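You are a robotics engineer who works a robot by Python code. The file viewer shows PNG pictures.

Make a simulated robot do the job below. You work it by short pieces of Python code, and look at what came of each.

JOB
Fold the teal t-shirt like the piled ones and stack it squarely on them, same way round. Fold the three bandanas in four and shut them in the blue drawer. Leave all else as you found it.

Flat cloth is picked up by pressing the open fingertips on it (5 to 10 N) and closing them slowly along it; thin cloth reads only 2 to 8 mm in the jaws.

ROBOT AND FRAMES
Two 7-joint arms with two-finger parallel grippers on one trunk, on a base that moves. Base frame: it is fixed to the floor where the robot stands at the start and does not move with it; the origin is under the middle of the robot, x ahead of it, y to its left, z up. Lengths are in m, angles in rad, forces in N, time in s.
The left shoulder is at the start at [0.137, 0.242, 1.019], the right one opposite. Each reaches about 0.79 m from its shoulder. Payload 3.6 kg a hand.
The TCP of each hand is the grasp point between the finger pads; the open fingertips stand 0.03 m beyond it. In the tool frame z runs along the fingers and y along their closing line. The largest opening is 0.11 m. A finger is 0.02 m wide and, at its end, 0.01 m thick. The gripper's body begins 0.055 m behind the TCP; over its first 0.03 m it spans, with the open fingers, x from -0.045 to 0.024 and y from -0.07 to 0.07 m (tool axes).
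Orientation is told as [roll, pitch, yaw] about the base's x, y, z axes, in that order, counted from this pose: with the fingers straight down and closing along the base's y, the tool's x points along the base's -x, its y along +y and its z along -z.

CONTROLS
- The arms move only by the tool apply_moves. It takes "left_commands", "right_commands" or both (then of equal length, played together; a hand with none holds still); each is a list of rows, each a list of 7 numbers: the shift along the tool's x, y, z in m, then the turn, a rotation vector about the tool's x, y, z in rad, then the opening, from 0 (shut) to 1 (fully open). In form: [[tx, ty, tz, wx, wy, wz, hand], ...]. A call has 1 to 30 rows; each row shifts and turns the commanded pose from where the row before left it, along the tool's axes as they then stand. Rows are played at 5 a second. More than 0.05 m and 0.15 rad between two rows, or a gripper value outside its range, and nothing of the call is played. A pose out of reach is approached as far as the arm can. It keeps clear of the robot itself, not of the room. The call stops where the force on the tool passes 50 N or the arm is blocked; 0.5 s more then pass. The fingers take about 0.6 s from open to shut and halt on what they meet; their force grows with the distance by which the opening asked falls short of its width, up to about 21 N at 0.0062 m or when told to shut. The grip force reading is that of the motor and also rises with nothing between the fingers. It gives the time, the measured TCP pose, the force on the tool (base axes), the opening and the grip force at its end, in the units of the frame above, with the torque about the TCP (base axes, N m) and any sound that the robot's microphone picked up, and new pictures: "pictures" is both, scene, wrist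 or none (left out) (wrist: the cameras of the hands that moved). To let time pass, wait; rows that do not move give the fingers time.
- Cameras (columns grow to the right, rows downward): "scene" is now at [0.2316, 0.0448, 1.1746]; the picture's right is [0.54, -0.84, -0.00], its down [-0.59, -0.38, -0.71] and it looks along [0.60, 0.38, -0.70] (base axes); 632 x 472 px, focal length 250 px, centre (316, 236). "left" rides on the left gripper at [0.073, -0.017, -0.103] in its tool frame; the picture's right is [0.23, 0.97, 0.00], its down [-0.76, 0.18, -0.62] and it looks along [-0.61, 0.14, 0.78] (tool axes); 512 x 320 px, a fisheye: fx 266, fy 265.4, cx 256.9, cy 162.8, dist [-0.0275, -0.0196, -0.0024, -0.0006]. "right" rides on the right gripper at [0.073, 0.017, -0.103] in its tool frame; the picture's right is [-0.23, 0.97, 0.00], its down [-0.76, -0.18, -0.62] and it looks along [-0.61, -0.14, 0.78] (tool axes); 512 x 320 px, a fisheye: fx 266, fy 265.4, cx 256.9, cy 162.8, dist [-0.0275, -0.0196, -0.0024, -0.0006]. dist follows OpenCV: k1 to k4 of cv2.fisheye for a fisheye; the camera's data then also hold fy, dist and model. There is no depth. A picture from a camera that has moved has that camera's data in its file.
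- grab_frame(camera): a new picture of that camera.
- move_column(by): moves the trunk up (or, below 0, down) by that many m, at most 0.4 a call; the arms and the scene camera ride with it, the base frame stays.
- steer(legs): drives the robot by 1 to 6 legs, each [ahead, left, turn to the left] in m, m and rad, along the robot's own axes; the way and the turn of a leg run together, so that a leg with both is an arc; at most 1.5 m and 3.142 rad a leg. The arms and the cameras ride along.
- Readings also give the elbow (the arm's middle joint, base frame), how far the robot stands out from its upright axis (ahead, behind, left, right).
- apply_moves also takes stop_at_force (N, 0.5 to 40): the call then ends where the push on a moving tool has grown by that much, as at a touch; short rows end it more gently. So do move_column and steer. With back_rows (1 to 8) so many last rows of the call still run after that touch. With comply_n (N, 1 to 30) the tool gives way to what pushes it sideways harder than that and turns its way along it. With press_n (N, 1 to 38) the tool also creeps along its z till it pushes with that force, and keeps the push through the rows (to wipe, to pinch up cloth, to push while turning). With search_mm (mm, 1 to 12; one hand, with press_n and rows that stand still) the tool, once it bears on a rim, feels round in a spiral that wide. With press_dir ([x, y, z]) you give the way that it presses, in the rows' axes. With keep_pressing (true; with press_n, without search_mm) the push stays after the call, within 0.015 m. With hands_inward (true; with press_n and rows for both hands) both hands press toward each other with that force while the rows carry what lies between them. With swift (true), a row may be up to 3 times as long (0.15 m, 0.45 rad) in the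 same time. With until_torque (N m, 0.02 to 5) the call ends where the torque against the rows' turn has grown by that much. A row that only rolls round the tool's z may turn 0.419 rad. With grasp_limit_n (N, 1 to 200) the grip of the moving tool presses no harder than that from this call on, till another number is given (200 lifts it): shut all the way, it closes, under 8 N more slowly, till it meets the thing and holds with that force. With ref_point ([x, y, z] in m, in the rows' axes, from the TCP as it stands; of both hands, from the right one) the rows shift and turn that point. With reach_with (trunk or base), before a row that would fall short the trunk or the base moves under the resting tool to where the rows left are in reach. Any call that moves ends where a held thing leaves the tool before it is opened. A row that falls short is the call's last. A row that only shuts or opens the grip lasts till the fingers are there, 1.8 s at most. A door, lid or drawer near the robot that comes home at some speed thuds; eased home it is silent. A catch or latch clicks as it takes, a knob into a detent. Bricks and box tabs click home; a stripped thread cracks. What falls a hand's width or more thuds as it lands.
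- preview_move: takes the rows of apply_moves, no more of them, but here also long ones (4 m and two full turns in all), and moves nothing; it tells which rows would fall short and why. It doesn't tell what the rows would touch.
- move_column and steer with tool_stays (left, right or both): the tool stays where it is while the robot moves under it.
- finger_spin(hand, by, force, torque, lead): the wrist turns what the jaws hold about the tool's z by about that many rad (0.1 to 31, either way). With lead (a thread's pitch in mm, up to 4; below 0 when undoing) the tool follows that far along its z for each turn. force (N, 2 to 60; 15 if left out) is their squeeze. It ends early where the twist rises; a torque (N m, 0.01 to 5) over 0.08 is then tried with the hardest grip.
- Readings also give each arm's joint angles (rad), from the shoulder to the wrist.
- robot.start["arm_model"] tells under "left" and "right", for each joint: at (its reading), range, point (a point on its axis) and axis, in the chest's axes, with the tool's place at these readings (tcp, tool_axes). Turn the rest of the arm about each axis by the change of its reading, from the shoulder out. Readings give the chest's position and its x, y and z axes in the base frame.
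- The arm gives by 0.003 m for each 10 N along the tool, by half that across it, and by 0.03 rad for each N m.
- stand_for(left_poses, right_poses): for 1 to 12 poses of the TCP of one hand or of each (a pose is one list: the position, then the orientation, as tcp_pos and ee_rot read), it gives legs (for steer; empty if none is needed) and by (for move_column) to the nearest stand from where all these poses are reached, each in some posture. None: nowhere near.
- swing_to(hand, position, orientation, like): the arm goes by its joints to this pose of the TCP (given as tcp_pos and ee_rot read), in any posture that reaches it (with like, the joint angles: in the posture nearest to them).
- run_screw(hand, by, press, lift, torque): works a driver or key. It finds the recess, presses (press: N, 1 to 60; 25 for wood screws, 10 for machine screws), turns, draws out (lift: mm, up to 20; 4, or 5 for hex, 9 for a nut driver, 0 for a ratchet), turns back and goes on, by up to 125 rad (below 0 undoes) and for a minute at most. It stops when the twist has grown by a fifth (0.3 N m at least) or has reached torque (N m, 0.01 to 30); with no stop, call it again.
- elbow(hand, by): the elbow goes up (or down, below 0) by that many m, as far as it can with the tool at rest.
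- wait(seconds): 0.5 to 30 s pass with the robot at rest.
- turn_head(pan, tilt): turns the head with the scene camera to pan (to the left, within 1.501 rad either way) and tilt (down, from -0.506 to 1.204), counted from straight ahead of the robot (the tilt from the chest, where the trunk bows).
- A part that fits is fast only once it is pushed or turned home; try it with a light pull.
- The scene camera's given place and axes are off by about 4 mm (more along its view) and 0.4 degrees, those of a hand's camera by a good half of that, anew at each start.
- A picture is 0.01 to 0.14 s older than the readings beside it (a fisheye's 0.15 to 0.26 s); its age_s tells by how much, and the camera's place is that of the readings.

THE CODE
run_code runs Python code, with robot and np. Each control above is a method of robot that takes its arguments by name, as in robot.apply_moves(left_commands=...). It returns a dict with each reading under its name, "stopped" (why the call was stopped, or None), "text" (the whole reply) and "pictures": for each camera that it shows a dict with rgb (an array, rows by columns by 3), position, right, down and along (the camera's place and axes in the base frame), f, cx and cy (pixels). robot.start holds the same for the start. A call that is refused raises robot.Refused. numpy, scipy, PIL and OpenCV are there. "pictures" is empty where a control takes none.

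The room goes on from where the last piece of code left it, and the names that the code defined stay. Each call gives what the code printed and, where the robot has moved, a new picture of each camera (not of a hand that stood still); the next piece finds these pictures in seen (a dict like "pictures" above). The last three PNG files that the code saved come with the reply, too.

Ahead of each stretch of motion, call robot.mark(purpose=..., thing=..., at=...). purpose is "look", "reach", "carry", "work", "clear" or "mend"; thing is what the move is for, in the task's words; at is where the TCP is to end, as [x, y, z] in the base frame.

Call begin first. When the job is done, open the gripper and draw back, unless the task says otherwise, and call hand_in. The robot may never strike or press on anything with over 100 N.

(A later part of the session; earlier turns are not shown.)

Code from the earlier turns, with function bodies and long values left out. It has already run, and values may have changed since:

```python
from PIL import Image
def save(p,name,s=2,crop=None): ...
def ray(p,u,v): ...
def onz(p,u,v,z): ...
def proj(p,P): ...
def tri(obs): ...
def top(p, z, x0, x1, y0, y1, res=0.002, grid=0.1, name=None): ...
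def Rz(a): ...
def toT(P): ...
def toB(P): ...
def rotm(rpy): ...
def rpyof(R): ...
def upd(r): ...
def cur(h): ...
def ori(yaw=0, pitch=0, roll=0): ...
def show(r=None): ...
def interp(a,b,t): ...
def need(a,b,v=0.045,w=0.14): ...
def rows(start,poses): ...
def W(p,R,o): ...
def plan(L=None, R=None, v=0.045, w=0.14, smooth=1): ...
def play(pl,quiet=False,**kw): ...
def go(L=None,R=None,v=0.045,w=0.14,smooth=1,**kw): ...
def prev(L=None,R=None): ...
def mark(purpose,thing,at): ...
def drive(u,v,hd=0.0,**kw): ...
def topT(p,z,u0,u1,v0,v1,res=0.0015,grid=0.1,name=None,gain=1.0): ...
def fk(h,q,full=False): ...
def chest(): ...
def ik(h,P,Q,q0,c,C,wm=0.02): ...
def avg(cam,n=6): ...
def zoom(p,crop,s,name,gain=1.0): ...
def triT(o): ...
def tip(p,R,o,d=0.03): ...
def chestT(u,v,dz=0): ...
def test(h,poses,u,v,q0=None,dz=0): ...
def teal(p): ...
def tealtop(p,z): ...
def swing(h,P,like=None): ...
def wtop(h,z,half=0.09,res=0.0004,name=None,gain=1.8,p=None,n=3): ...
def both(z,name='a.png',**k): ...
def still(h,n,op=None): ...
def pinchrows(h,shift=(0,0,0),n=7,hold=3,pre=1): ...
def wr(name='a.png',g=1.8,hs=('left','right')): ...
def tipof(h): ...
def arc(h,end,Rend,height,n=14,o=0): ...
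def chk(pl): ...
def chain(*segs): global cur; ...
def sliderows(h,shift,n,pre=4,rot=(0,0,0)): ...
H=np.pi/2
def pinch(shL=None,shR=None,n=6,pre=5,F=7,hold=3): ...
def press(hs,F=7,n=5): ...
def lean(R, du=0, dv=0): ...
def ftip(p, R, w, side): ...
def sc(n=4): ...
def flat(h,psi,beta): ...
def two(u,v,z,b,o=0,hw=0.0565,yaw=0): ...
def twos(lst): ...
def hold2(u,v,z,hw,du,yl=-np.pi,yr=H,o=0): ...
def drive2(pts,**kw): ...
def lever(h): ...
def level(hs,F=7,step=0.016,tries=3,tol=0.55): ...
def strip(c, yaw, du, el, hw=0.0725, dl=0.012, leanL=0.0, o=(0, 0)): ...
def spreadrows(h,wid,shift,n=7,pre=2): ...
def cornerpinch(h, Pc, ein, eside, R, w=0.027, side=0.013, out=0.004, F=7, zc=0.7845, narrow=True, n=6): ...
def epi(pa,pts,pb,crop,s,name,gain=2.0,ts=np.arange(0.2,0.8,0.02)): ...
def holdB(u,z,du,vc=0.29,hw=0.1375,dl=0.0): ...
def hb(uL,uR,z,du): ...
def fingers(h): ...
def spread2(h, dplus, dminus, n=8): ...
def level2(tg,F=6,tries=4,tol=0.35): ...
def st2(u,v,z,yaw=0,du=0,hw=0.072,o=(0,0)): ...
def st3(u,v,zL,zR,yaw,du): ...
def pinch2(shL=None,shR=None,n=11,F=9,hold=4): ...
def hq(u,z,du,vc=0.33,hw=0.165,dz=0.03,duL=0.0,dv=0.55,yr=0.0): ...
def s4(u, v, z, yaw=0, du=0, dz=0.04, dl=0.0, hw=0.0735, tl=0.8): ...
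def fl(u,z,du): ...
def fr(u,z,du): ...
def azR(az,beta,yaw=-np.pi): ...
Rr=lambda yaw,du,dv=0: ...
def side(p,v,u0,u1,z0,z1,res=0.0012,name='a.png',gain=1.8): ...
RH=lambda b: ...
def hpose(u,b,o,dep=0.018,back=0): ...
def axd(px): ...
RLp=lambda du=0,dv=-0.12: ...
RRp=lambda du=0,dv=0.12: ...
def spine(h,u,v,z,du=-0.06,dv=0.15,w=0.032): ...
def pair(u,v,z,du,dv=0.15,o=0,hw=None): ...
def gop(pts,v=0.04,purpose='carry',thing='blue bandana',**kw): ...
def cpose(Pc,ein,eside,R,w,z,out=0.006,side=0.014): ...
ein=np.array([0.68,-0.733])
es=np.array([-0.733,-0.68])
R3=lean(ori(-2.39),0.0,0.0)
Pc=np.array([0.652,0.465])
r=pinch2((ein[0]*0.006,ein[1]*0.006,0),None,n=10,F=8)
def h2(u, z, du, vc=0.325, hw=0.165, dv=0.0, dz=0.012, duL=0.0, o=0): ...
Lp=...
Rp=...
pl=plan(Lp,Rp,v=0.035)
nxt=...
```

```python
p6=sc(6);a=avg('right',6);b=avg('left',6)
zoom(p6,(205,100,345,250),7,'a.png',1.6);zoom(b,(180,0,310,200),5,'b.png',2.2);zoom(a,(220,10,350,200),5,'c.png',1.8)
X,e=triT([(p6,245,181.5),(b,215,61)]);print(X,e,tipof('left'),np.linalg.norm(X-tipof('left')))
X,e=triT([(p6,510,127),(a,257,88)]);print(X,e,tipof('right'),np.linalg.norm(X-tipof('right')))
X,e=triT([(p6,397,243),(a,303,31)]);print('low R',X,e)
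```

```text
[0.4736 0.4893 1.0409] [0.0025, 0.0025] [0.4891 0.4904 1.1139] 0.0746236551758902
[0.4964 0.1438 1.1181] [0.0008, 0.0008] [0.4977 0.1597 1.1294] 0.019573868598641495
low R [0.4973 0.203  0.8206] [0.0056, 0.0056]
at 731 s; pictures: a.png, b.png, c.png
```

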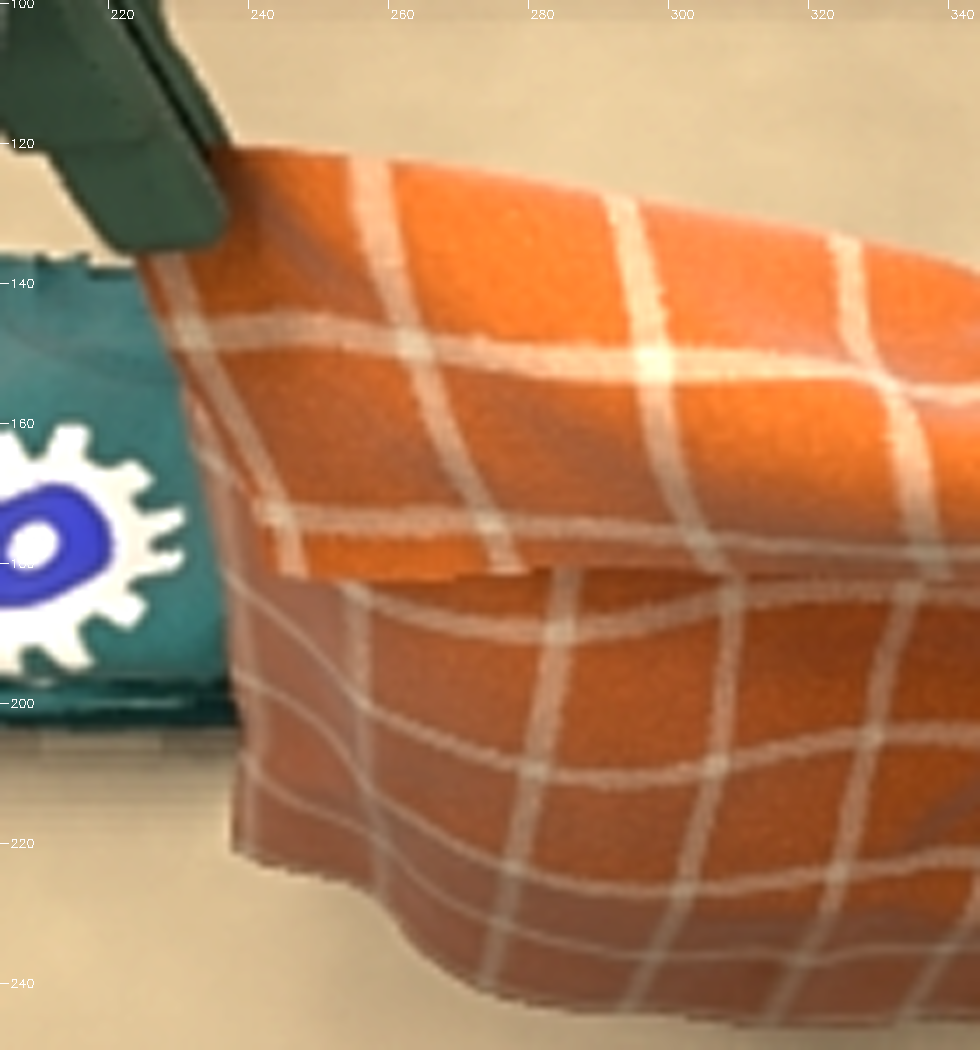

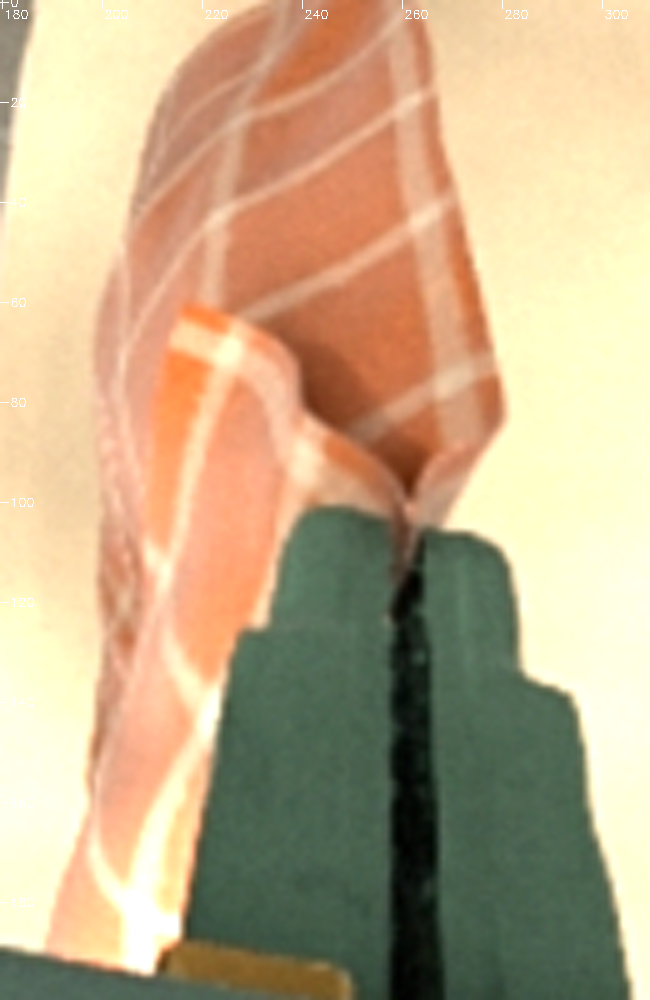

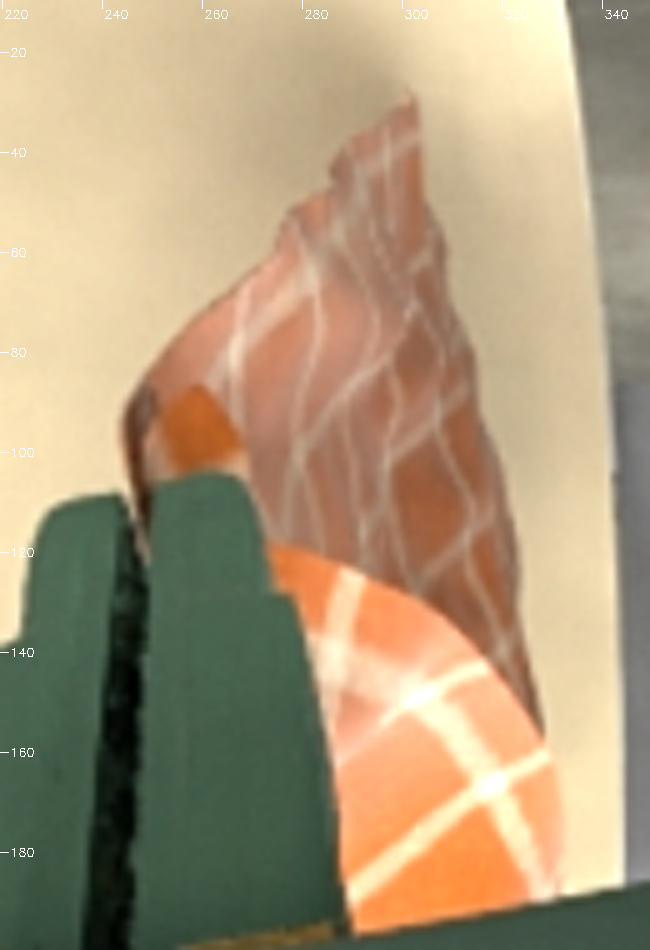

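```python
def h3(R_,L_,vc=0.335,hw=0.168,dv=0.0,o=0):
    # R_, L_: (u,z,du) of the right and left fingertips
    return tip([L_[0],vc+hw,L_[1]],lean(ori(-H),L_[2],-dv),o),tip([R_[0]+0.007,vc-hw,R_[1]],lean(ori(H),R_[2],dv),o)
def gol(ps,v=0.03,purpose='work',thing='orange bandana',**kw):
    pl=plan([p[0] for p in ps],[p[1] for p in ps],v=v)
    if chk(pl): mark(purpose,thing,ps[-1][1][0]);return play(pl,**kw)
r=gol([h3((0.43,1.135,0.12),(0.43,1.085,0.12),dv=0.14,hw=0.167),h3((0.40,1.11,0.05),(0.40,1.05,0.03),dv=0.16),h3((0.405,1.075,0.0),(0.405,1.015,0.0),dv=0.16),h3((0.48,1.055,0.0),(0.472,0.997,0.0),dv=0.1),h3((0.54,1.005,0.0),(0.525,0.948,0.0),dv=0.05)])
p6=sc(6);zoom(p6,(190,120,490,330),4,'a.png',1.5);wr('b.png',1.6)
```

```text
every row is in reach
left T [0.5252 0.5044 0.9778] rpy [-0.    -0.051 -1.57 ] F [ 0.  -0.4  0. ] w 0.0022 gf 10.8 elb [0.41 0.77 1.09] q [1.41, 0.571, -1.187, 1.915, 2.211, -2.262, 0.515]
right T [0.5478 0.1653 1.0351] rpy [-0.004 -0.047  1.573] F [-0.2  0.5 -0.2] w 0.0021 gf 9.4 elb [ 0.38 -0.06  1.14] q [1.548, 0.805, -1.155, 1.869, 2.407, -2.321, 0.319]
t 734.1 stopped None | base T [0.0681 0.3803] 0.001 chest [0.1277 0.3839 1.1739] trunk [-0.287, 0.476]
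   ["left joints allow a turn about the tool's z of: [3.84, -3.316]", "right joints allow a turn about the tool's z of: [3.491, -3.665]"]
at 735 s; pictures: scene, right, left, a.png, b.png
```

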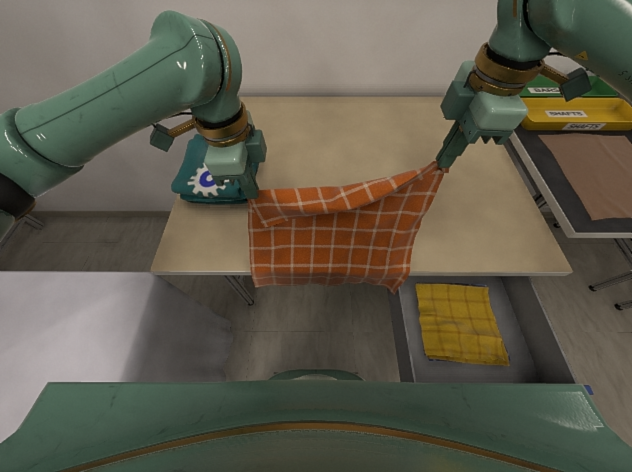

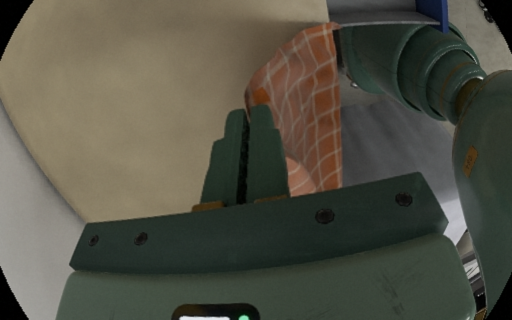

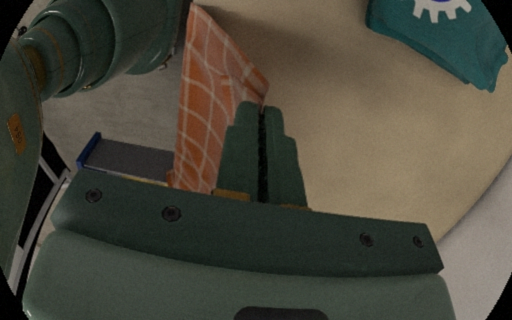

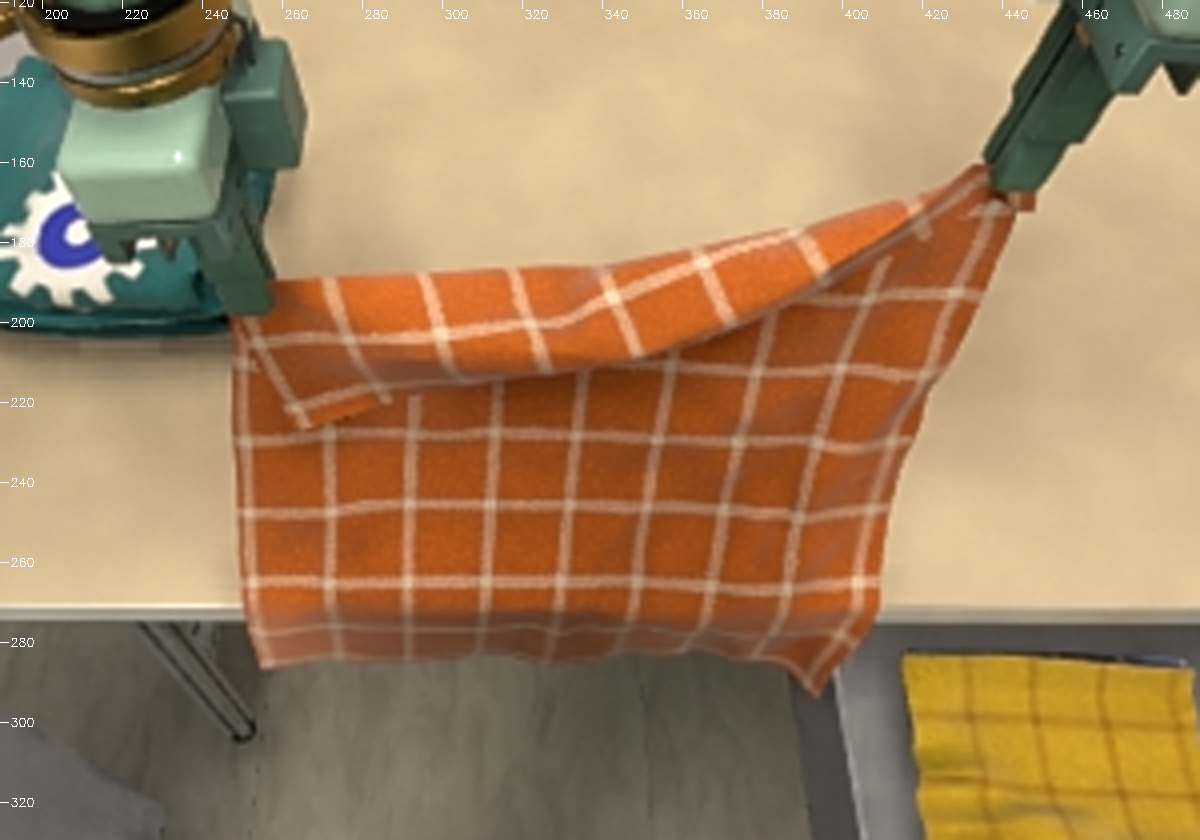

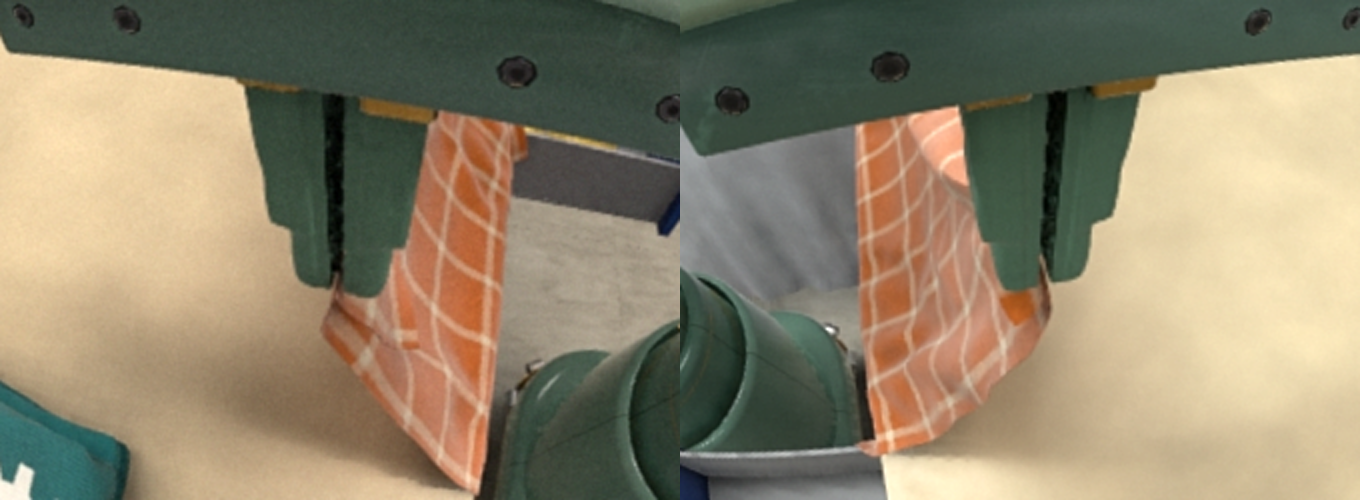

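```python
r=gol([h3((0.60,0.96,0.05),(0.58,0.904,0.05),dv=0.03),h3((0.652,0.915,0.1),(0.625,0.863,0.1))],v=0.025)
p6=sc(6);topT(p6,0.782,0.36,0.80,0.08,0.60,0.0005,0.05,'a.png',1.4);wr('b.png',1.6)
```

```text
every row is in reach
left T [0.6221 0.5031 0.8924] rpy [ 0.099 -0.002 -1.57 ] F [ 0.3 -0.4  0. ] w 0.0022 gf 10.9 elb [0.41 0.72 1.03] q [1.203, 0.377, -1.058, 1.499, 1.717, -2.159, 0.101]
right T [0.6556 0.167  0.9451] rpy [-0.098  0.     1.568] F [-0.2  0.   0.2] w 0.0021 gf 9.5 elb [0.41 0.   1.07] q [1.306, 0.543, -0.988, 1.431, 1.864, -2.213, -0.077]
t 737.0 stopped None | base T [0.0681 0.3803] 0.001 chest [0.1283 0.384  1.1725] trunk [-0.287, 0.476]
   ["left joints allow a turn about the tool's z of: [3.142, -2.967]", "right joints allow a turn about the tool's z of: [3.142, -3.142]"]
at 738 s; pictures: scene, right, left, a.png, b.png
```

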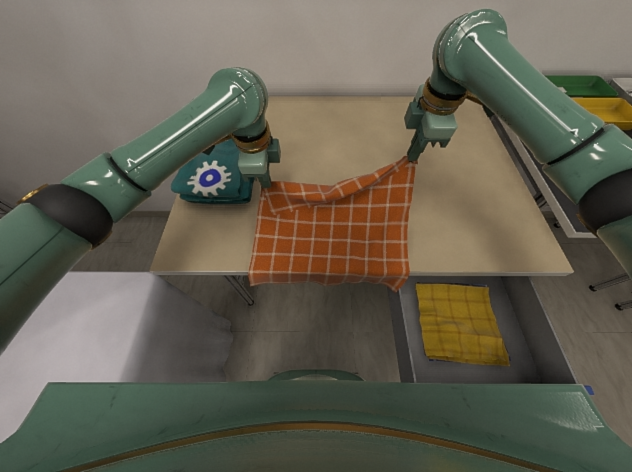

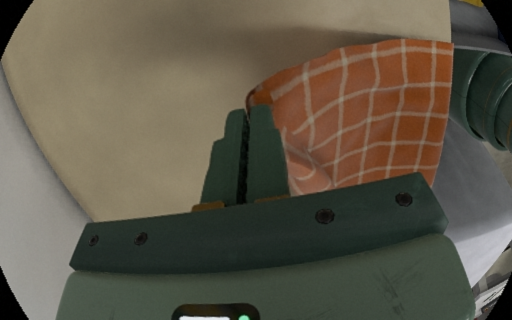

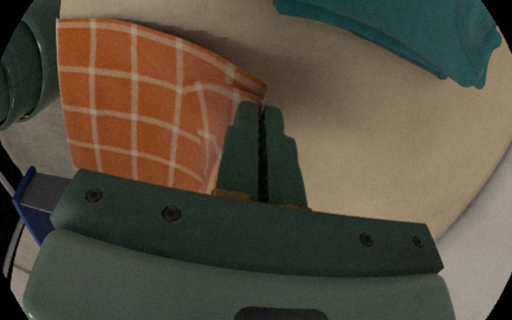

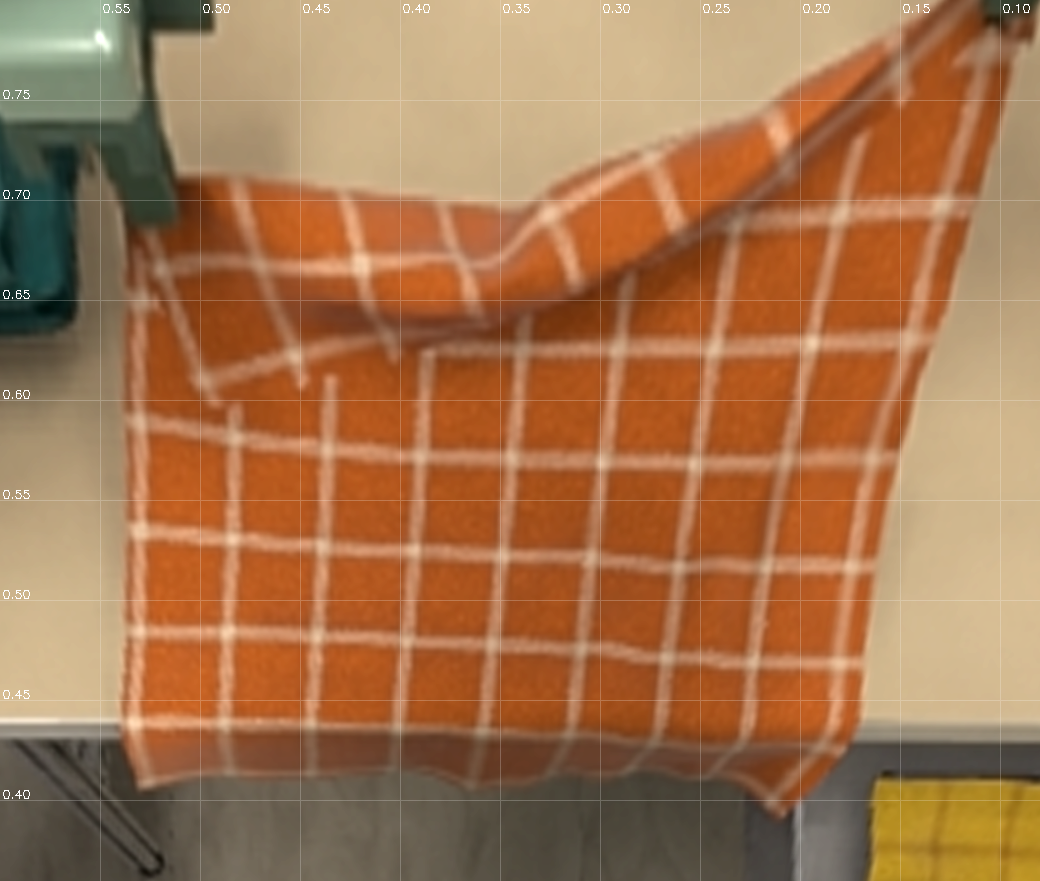

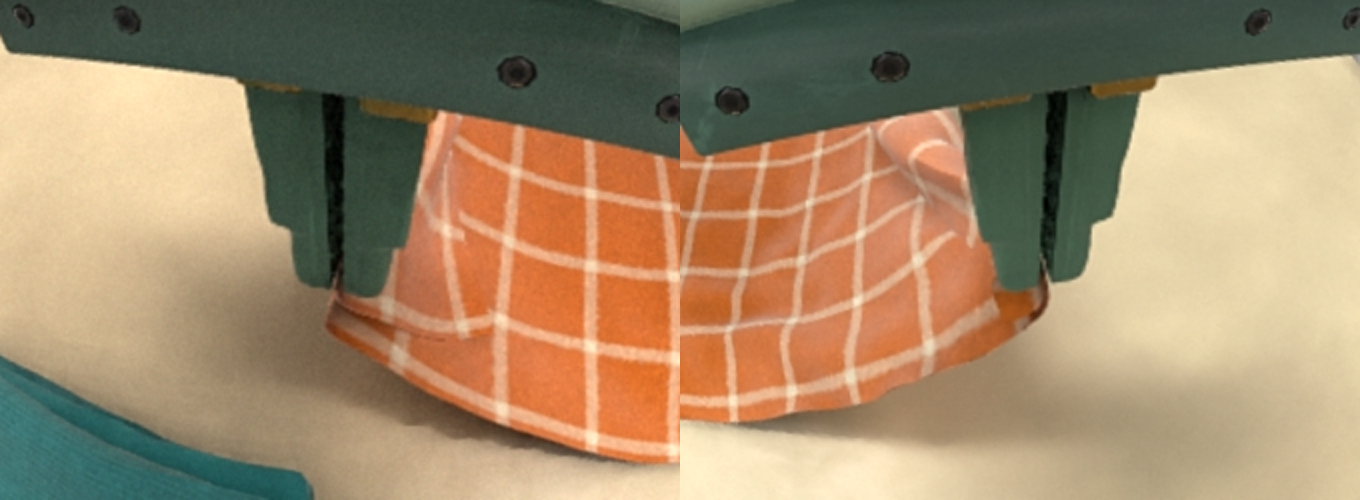

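```python
r=gol([h3((0.695,0.90,0.14),(0.66,0.853,0.14),vc=0.342,hw=0.170)],v=0.015)
p6=sc(6);topT(p6,0.782,0.36,0.80,0.08,0.60,0.0005,0.05,'a.png',1.4);wr('b.png',1.6)
```

```text
every row is in reach
left T [0.6564 0.5119 0.8831] rpy [ 0.138 -0.002 -1.57 ] F [ 0.1 -0.4  0.1] w 0.0022 gf 11.0 elb [0.42 0.7  1.03] q [1.204, 0.333, -1.021, 1.351, 1.592, -2.063, -0.07]
right T [0.6983 0.1725 0.9303] rpy [-0.143  0.     1.568] F [-0.4 -0.2  0.1] w 0.0021 gf 9.6 elb [0.42 0.04 1.06] q [1.311, 0.426, -0.949, 1.208, 1.672, -2.086, -0.278]
t 739.3 stopped None | base T [0.0681 0.3803] 0.001 chest [0.1282 0.3842 1.1725] trunk [-0.287, 0.476]
   ["left joints allow a turn about the tool's z of: [2.793, -2.967]", "right joints allow a turn about the tool's z of: [3.316, -2.618]"]
at 740 s; pictures: scene, right, left, a.png, b.png
```

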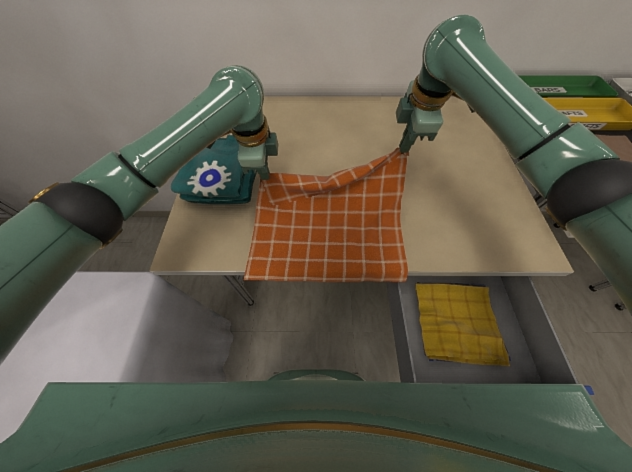

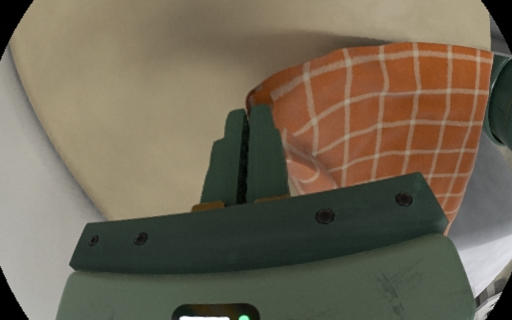

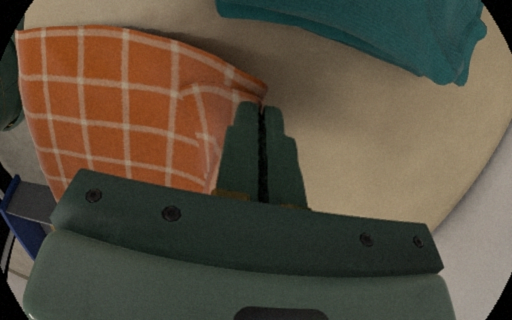

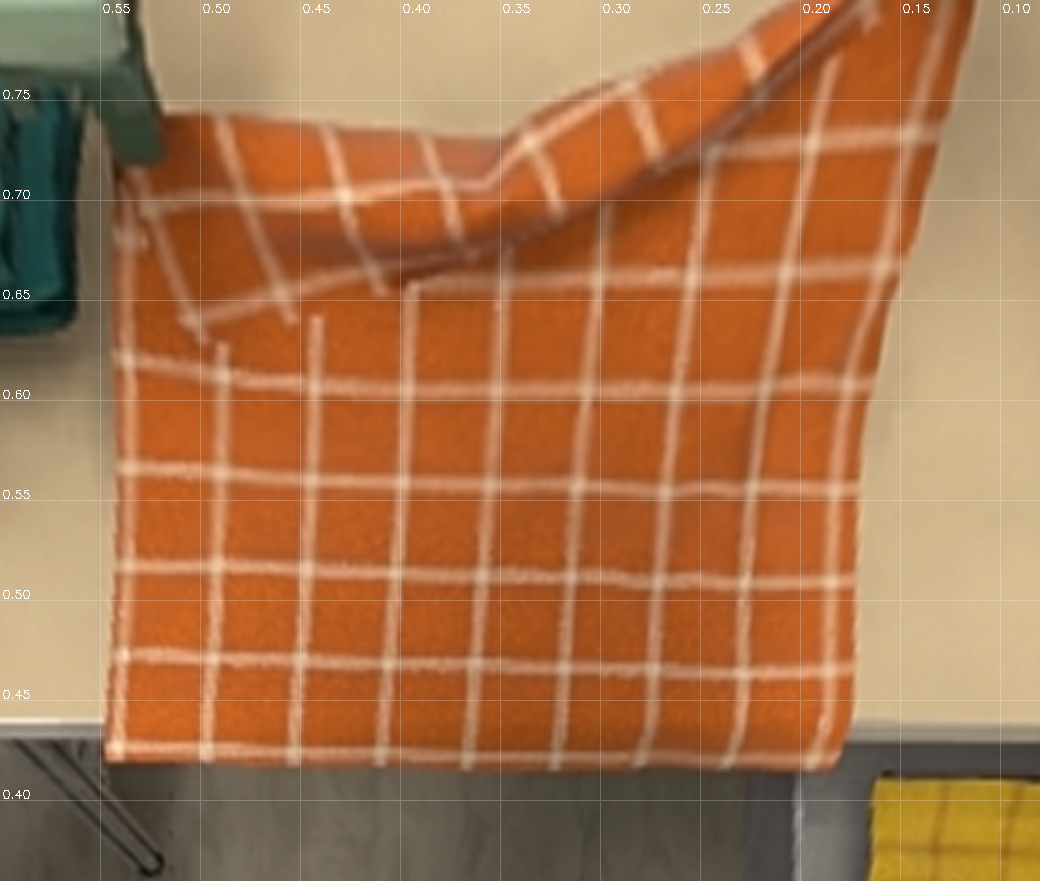

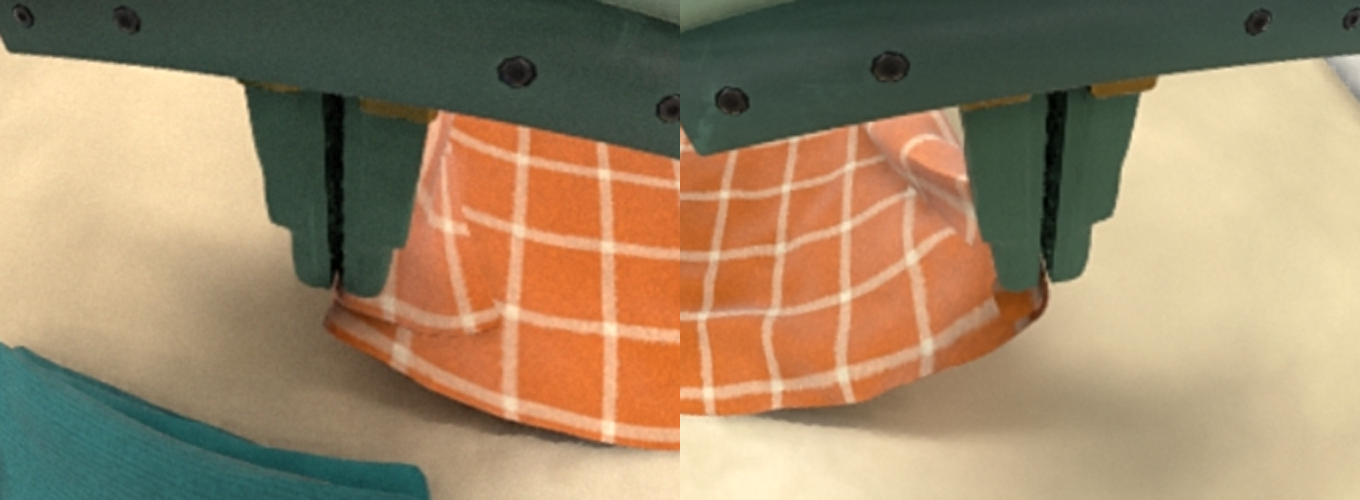

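```python
r=gol([h3((0.706,0.897,0.14),(0.661,0.853,0.14),vc=0.345,hw=0.170),h3((0.62,0.893,0.0),(0.615,0.866,0.0),vc=0.35,hw=0.169),h3((0.53,0.875,-0.25),(0.56,0.866,-0.25),vc=0.354,hw=0.170),h3((0.452,0.845,-0.45),(0.503,0.845,-0.45),vc=0.355,hw=0.1705)],v=0.025)
p6=sc(6);zoom(p6,(190,160,470,330),4,'a.png',1.5);wr('b.png',1.6)
```

```text
every row is in reach
left T [0.5155 0.5256 0.8723] rpy [-0.449  0.005 -1.567] F [ 0.2 -0.  -0.6] w 0.0022 gf 10.5 elb [0.41 0.75 1.05] q [1.265, 0.483, -1.285, 1.504, 2.405, -2.346, 0.321]
right T [0.4718 0.1837 0.8722] rpy [0.449 0.002 1.575] F [-0.2 -0.3  0.3] w 0.0021 gf 10.3 elb [ 0.37 -0.04  1.05] q [1.204, 0.71, -1.269, 1.756, 2.407, -2.314, 0.311]
t 742.7 stopped None | base T [0.0681 0.3803] 0.001 chest [0.1278 0.384  1.174 ] trunk [-0.287, 0.476]
   ["left joints allow a turn about the tool's z of: [3.665, -3.491]", "right joints allow a turn about the tool's z of: [3.491, -3.665]"]
at 743 s; pictures: scene, right, left, a.png, b.png
```

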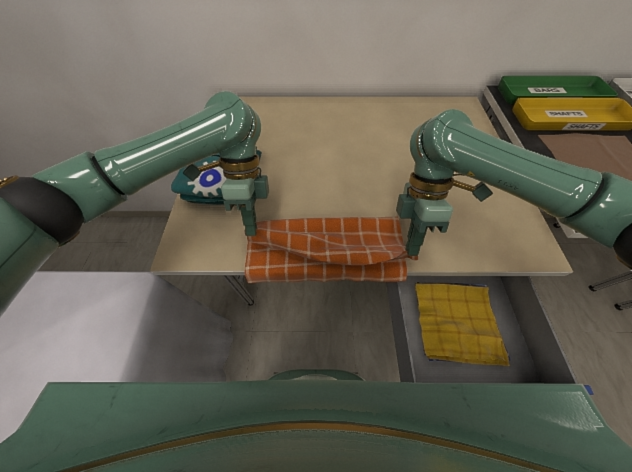

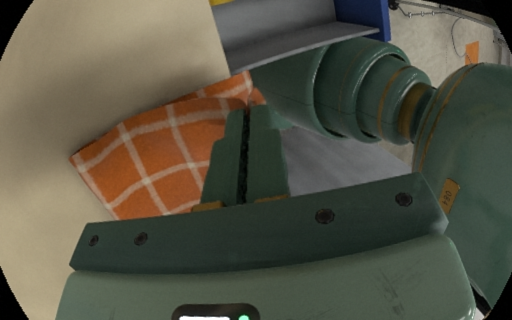

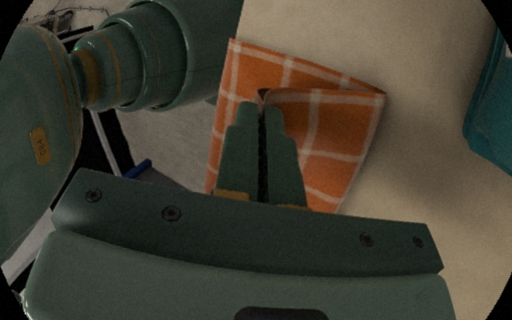

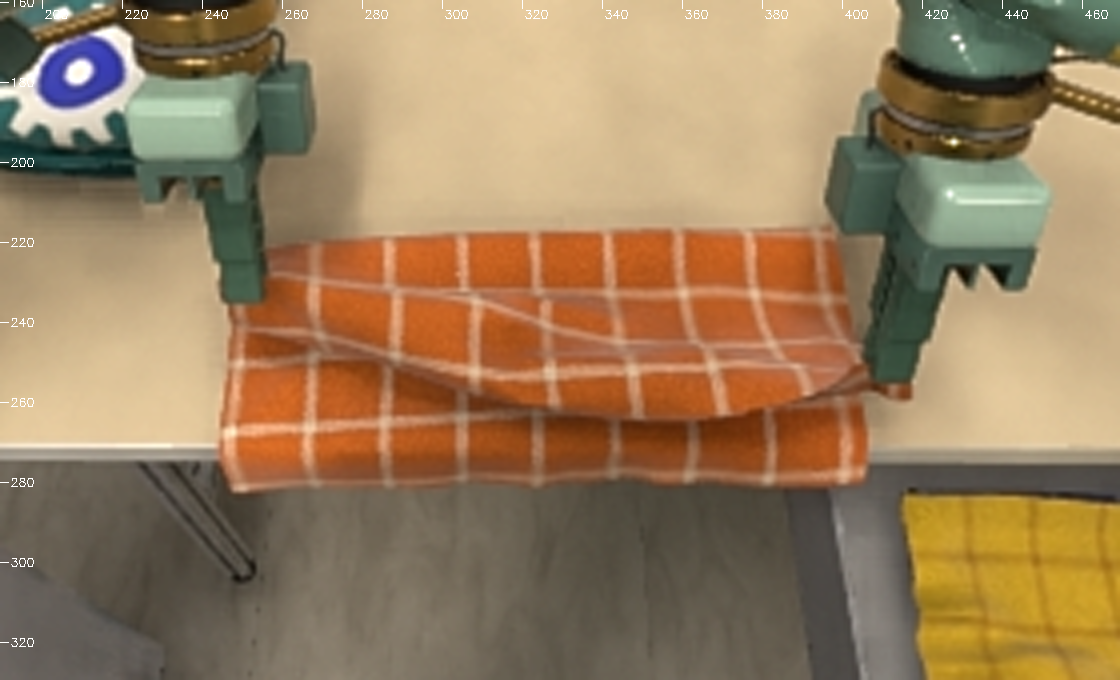

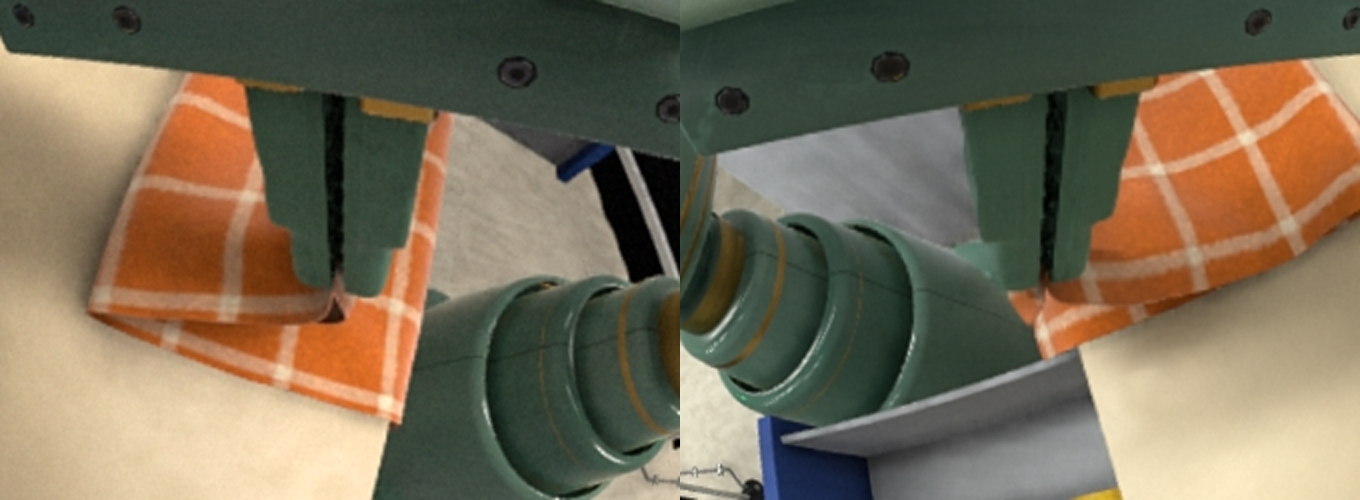

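```python
topT(p6,0.782,0.36,0.70,0.10,0.60,0.0005,0.05,'a.png',1.4)
a=avg('right',6);b=avg('left',6)
Image.fromarray(np.hstack([topT(b,0.782,0.38,0.66,0.42,0.60,0.0003,0.02,None,1.9),topT(a,0.782,0.38,0.66,0.12,0.30,0.0003,0.02,None,1.6)])).save('b.png')
zoom(p6,(230,205,330,290),10,'c.png',1.7)
```

```text
at 743 s; pictures: a.png, b.png, c.png
```

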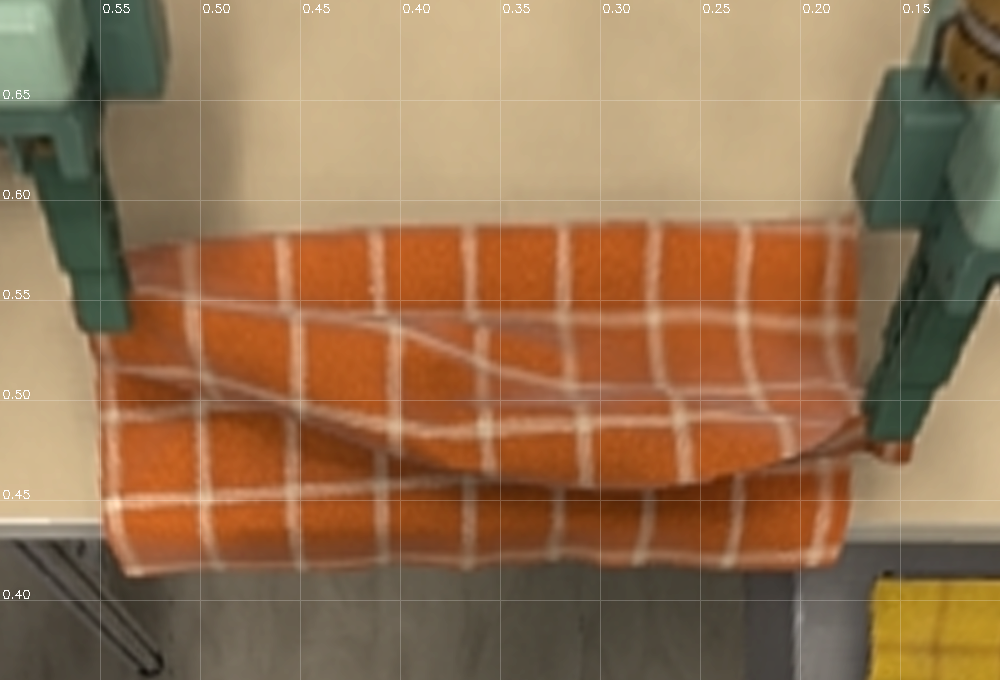

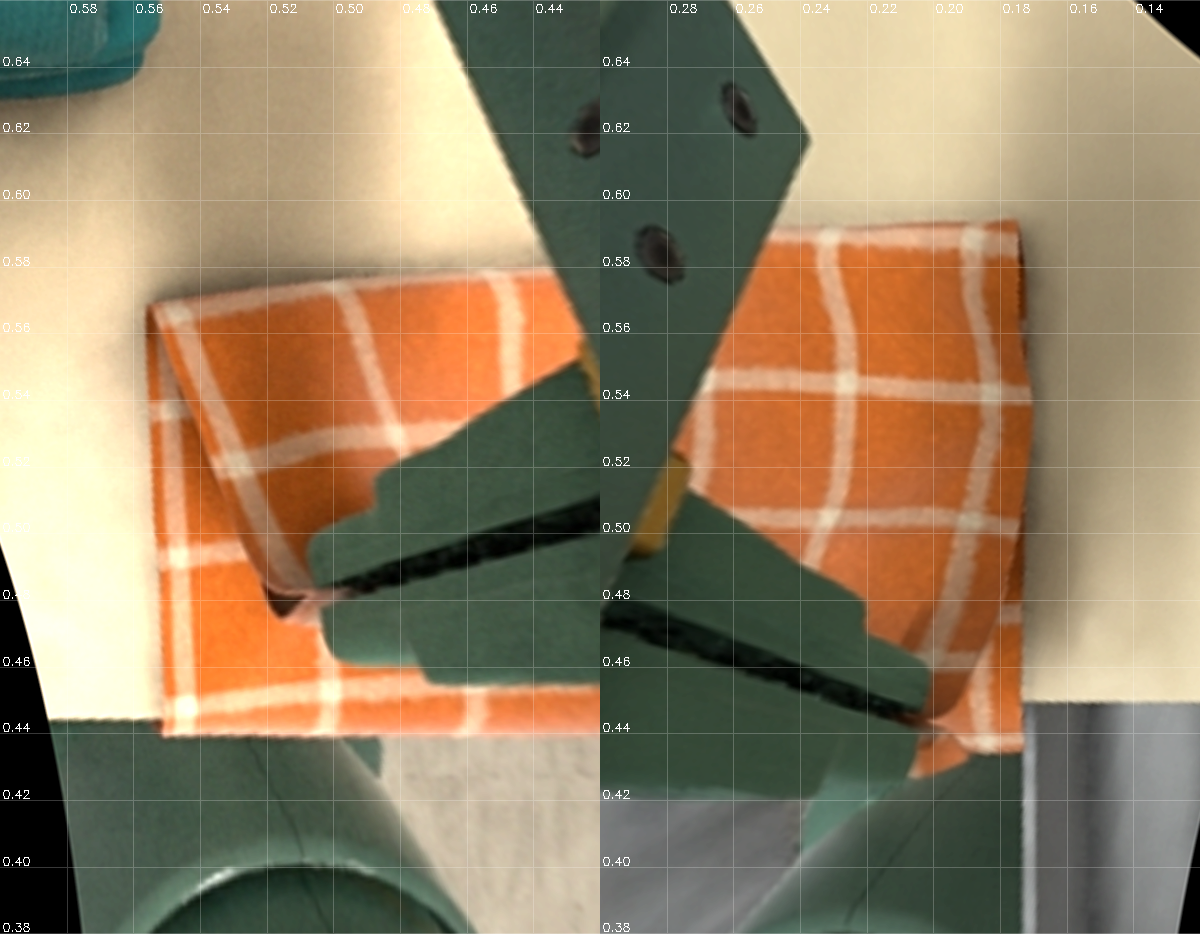

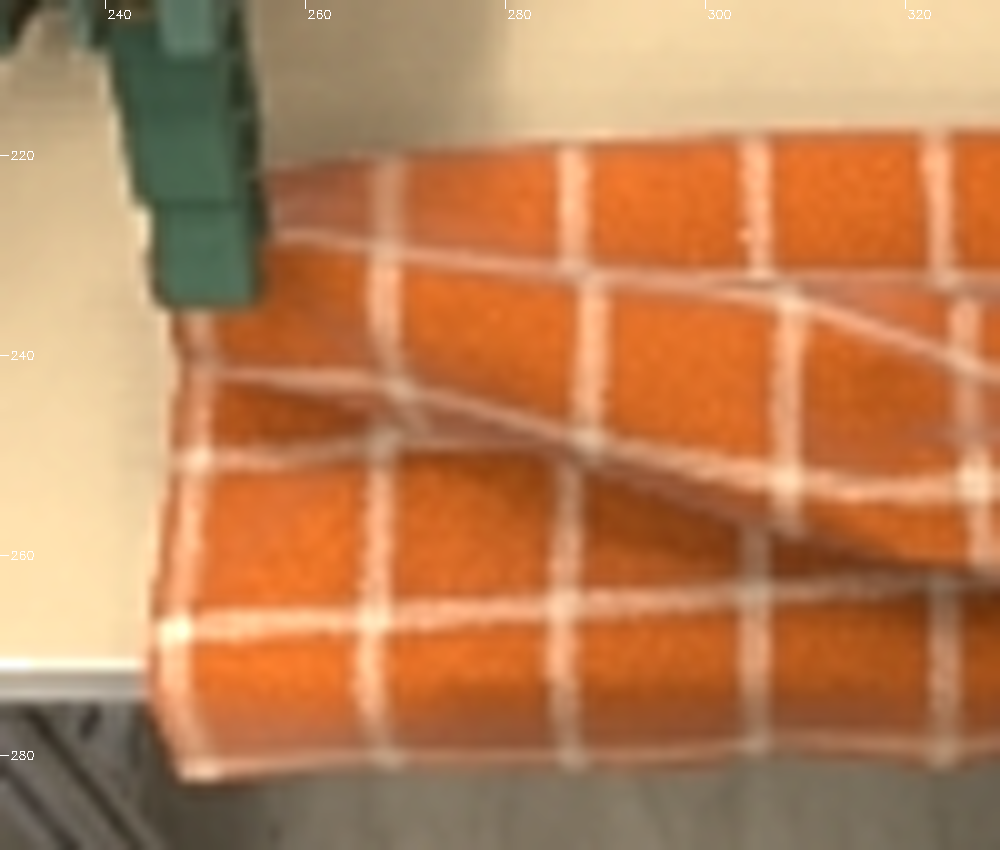

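```python
r=gol([h3((0.53,0.91,-0.25),(0.55,0.885,-0.25),vc=0.352,hw=0.169),h3((0.63,0.925,0.0),(0.62,0.88,0.0),vc=0.345,hw=0.169),h3((0.70,0.90,0.14),(0.688,0.856,0.16),vc=0.335,hw=0.169)],v=0.028,purpose='mend')
p6=sc(6);topT(p6,0.782,0.36,0.80,0.08,0.60,0.0005,0.05,'a.png',1.4);wr('b.png',1.6)
```

```text
every row is in reach
left T [0.6836 0.5026 0.8858] rpy [ 0.158  0.002 -1.575] F [-0.3 -0.3  0.2] w 0.0022 gf 11.1 elb [0.43 0.68 1.03] q [1.223, 0.241, -0.97, 1.192, 1.497, -2.025, -0.182]
right T [0.7031 0.1655 0.9292] rpy [-0.134  0.     1.57 ] F [-0.6 -0.2  0.3] w 0.0021 gf 9.8 elb [0.42 0.04 1.06] q [1.302, 0.41, -0.909, 1.164, 1.651, -2.098, -0.318]
t 745.4 stopped None | base T [0.0681 0.3803] 0.001 chest [0.1279 0.3839 1.1735] trunk [-0.287, 0.476]
   ["left joints allow a turn about the tool's z of: [2.793, -3.142]", "right joints allow a turn about the tool's z of: [3.316, -2.618]"]
at 746 s; pictures: scene, right, left, a.png, b.png
```

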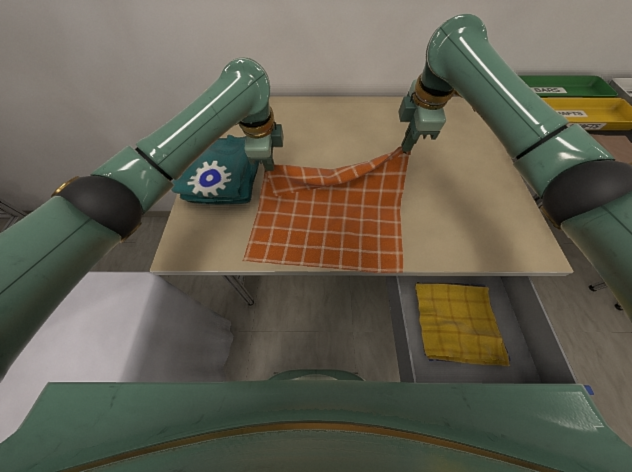

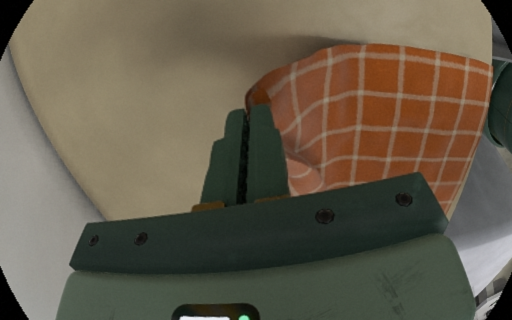

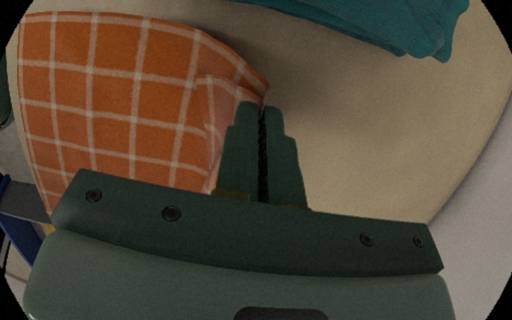

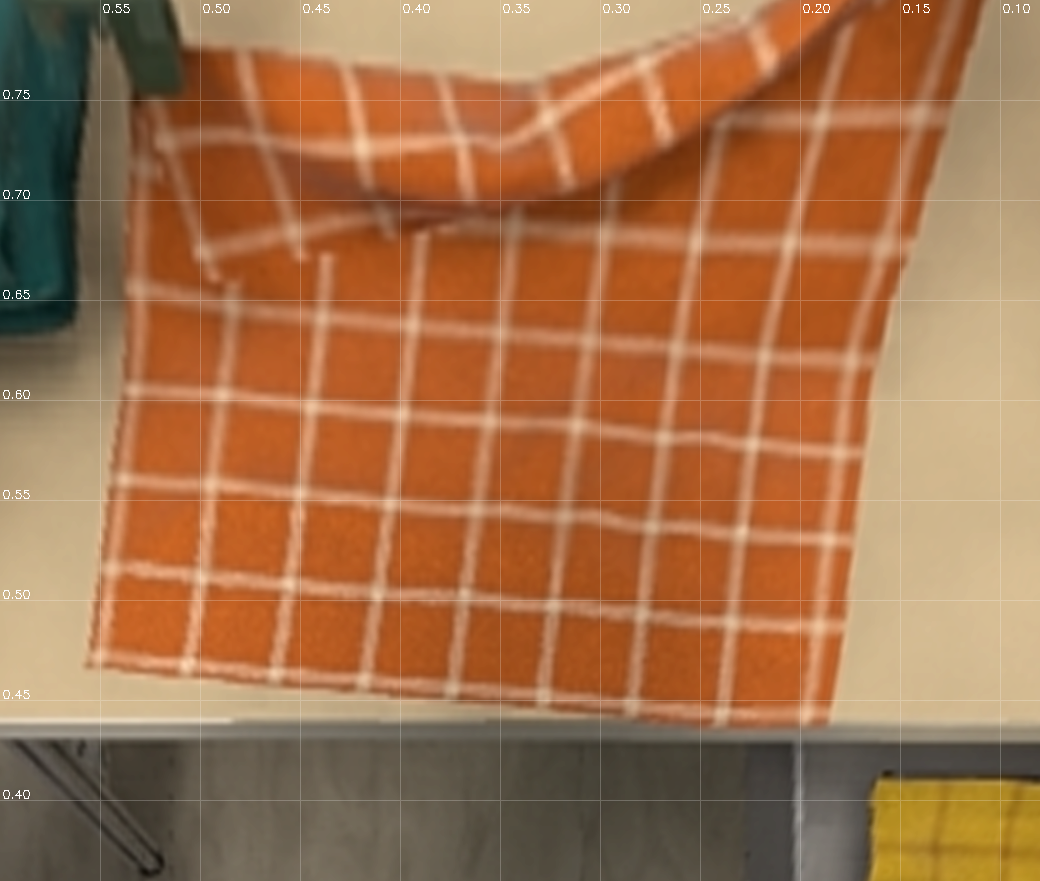

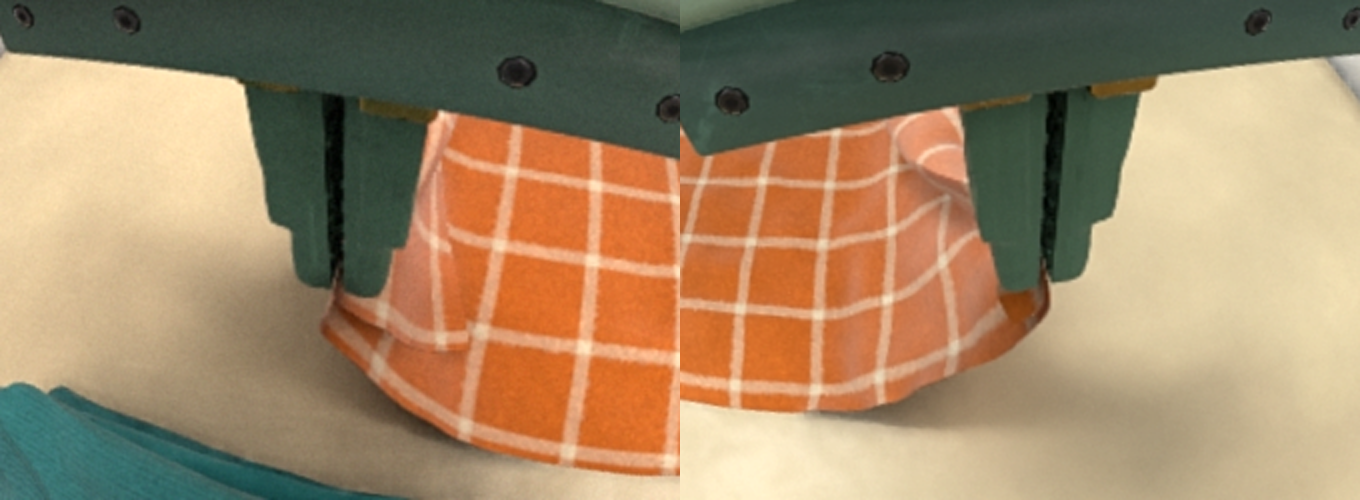

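```python
CO=np.array([0.451,0.3715]);PH=-0.09
def h4(R_,L_,o=0,hw=0.170):
    # (x along the cloth from its near edge, height, lean) of right and left
    Q=Rz(PH);c=np.array([*CO,0.781])
    return (tip(c+Q@np.array([L_[0],hw,L_[1]])+[0,0.003,0],Q@lean(ori(-H),L_[2]),o),tip(c+Q@np.array([R_[0],-hw,R_[1]])+[0.007,0.002,0],Q@lean(ori(H),R_[2]),o))
r=gol([h4((0.165,0.185,0.0),(0.15,0.135,0.0),hw=0.168),h4((0.05,0.225,-0.2),(0.065,0.175,-0.2),hw=0.169),h4((-0.005,0.185,-0.35),(0.025,0.145,-0.35)),h4((-0.025,0.105,-0.45),(0.012,0.088,-0.45),hw=0.171)],v=0.028)
p6=sc(6);zoom(p6,(190,160,470,330),4,'a.png',1.5);wr('b.png',1.6)
```

```text
every row is in reach
left T [0.4905 0.5431 0.8947] rpy [-0.443 -0.004 -1.657] F [-0.  -0.1 -0.1] w 0.0022 gf 10.9 elb [0.4  0.77 1.06] q [1.302, 0.576, -1.314, 1.67, 2.484, -2.37, 0.337]
right T [0.4307 0.205  0.9116] rpy [ 0.447 -0.002  1.481] F [-0.4 -0.2  0.4] w 0.0021 gf 9.9 elb [ 0.37 -0.05  1.07] q [1.276, 0.766, -1.3, 1.974, 2.475, -2.224, 0.52]
t 749.2 stopped None | base T [0.0681 0.3803] 0.001 chest [0.1274 0.384  1.1745] trunk [-0.287, 0.476]
   ["left joints allow a turn about the tool's z of: [3.665, -3.491]", "right joints allow a turn about the tool's z of: [3.316, -4.014]"]
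at 749 s; pictures: scene, right, left, a.png, b.png
```

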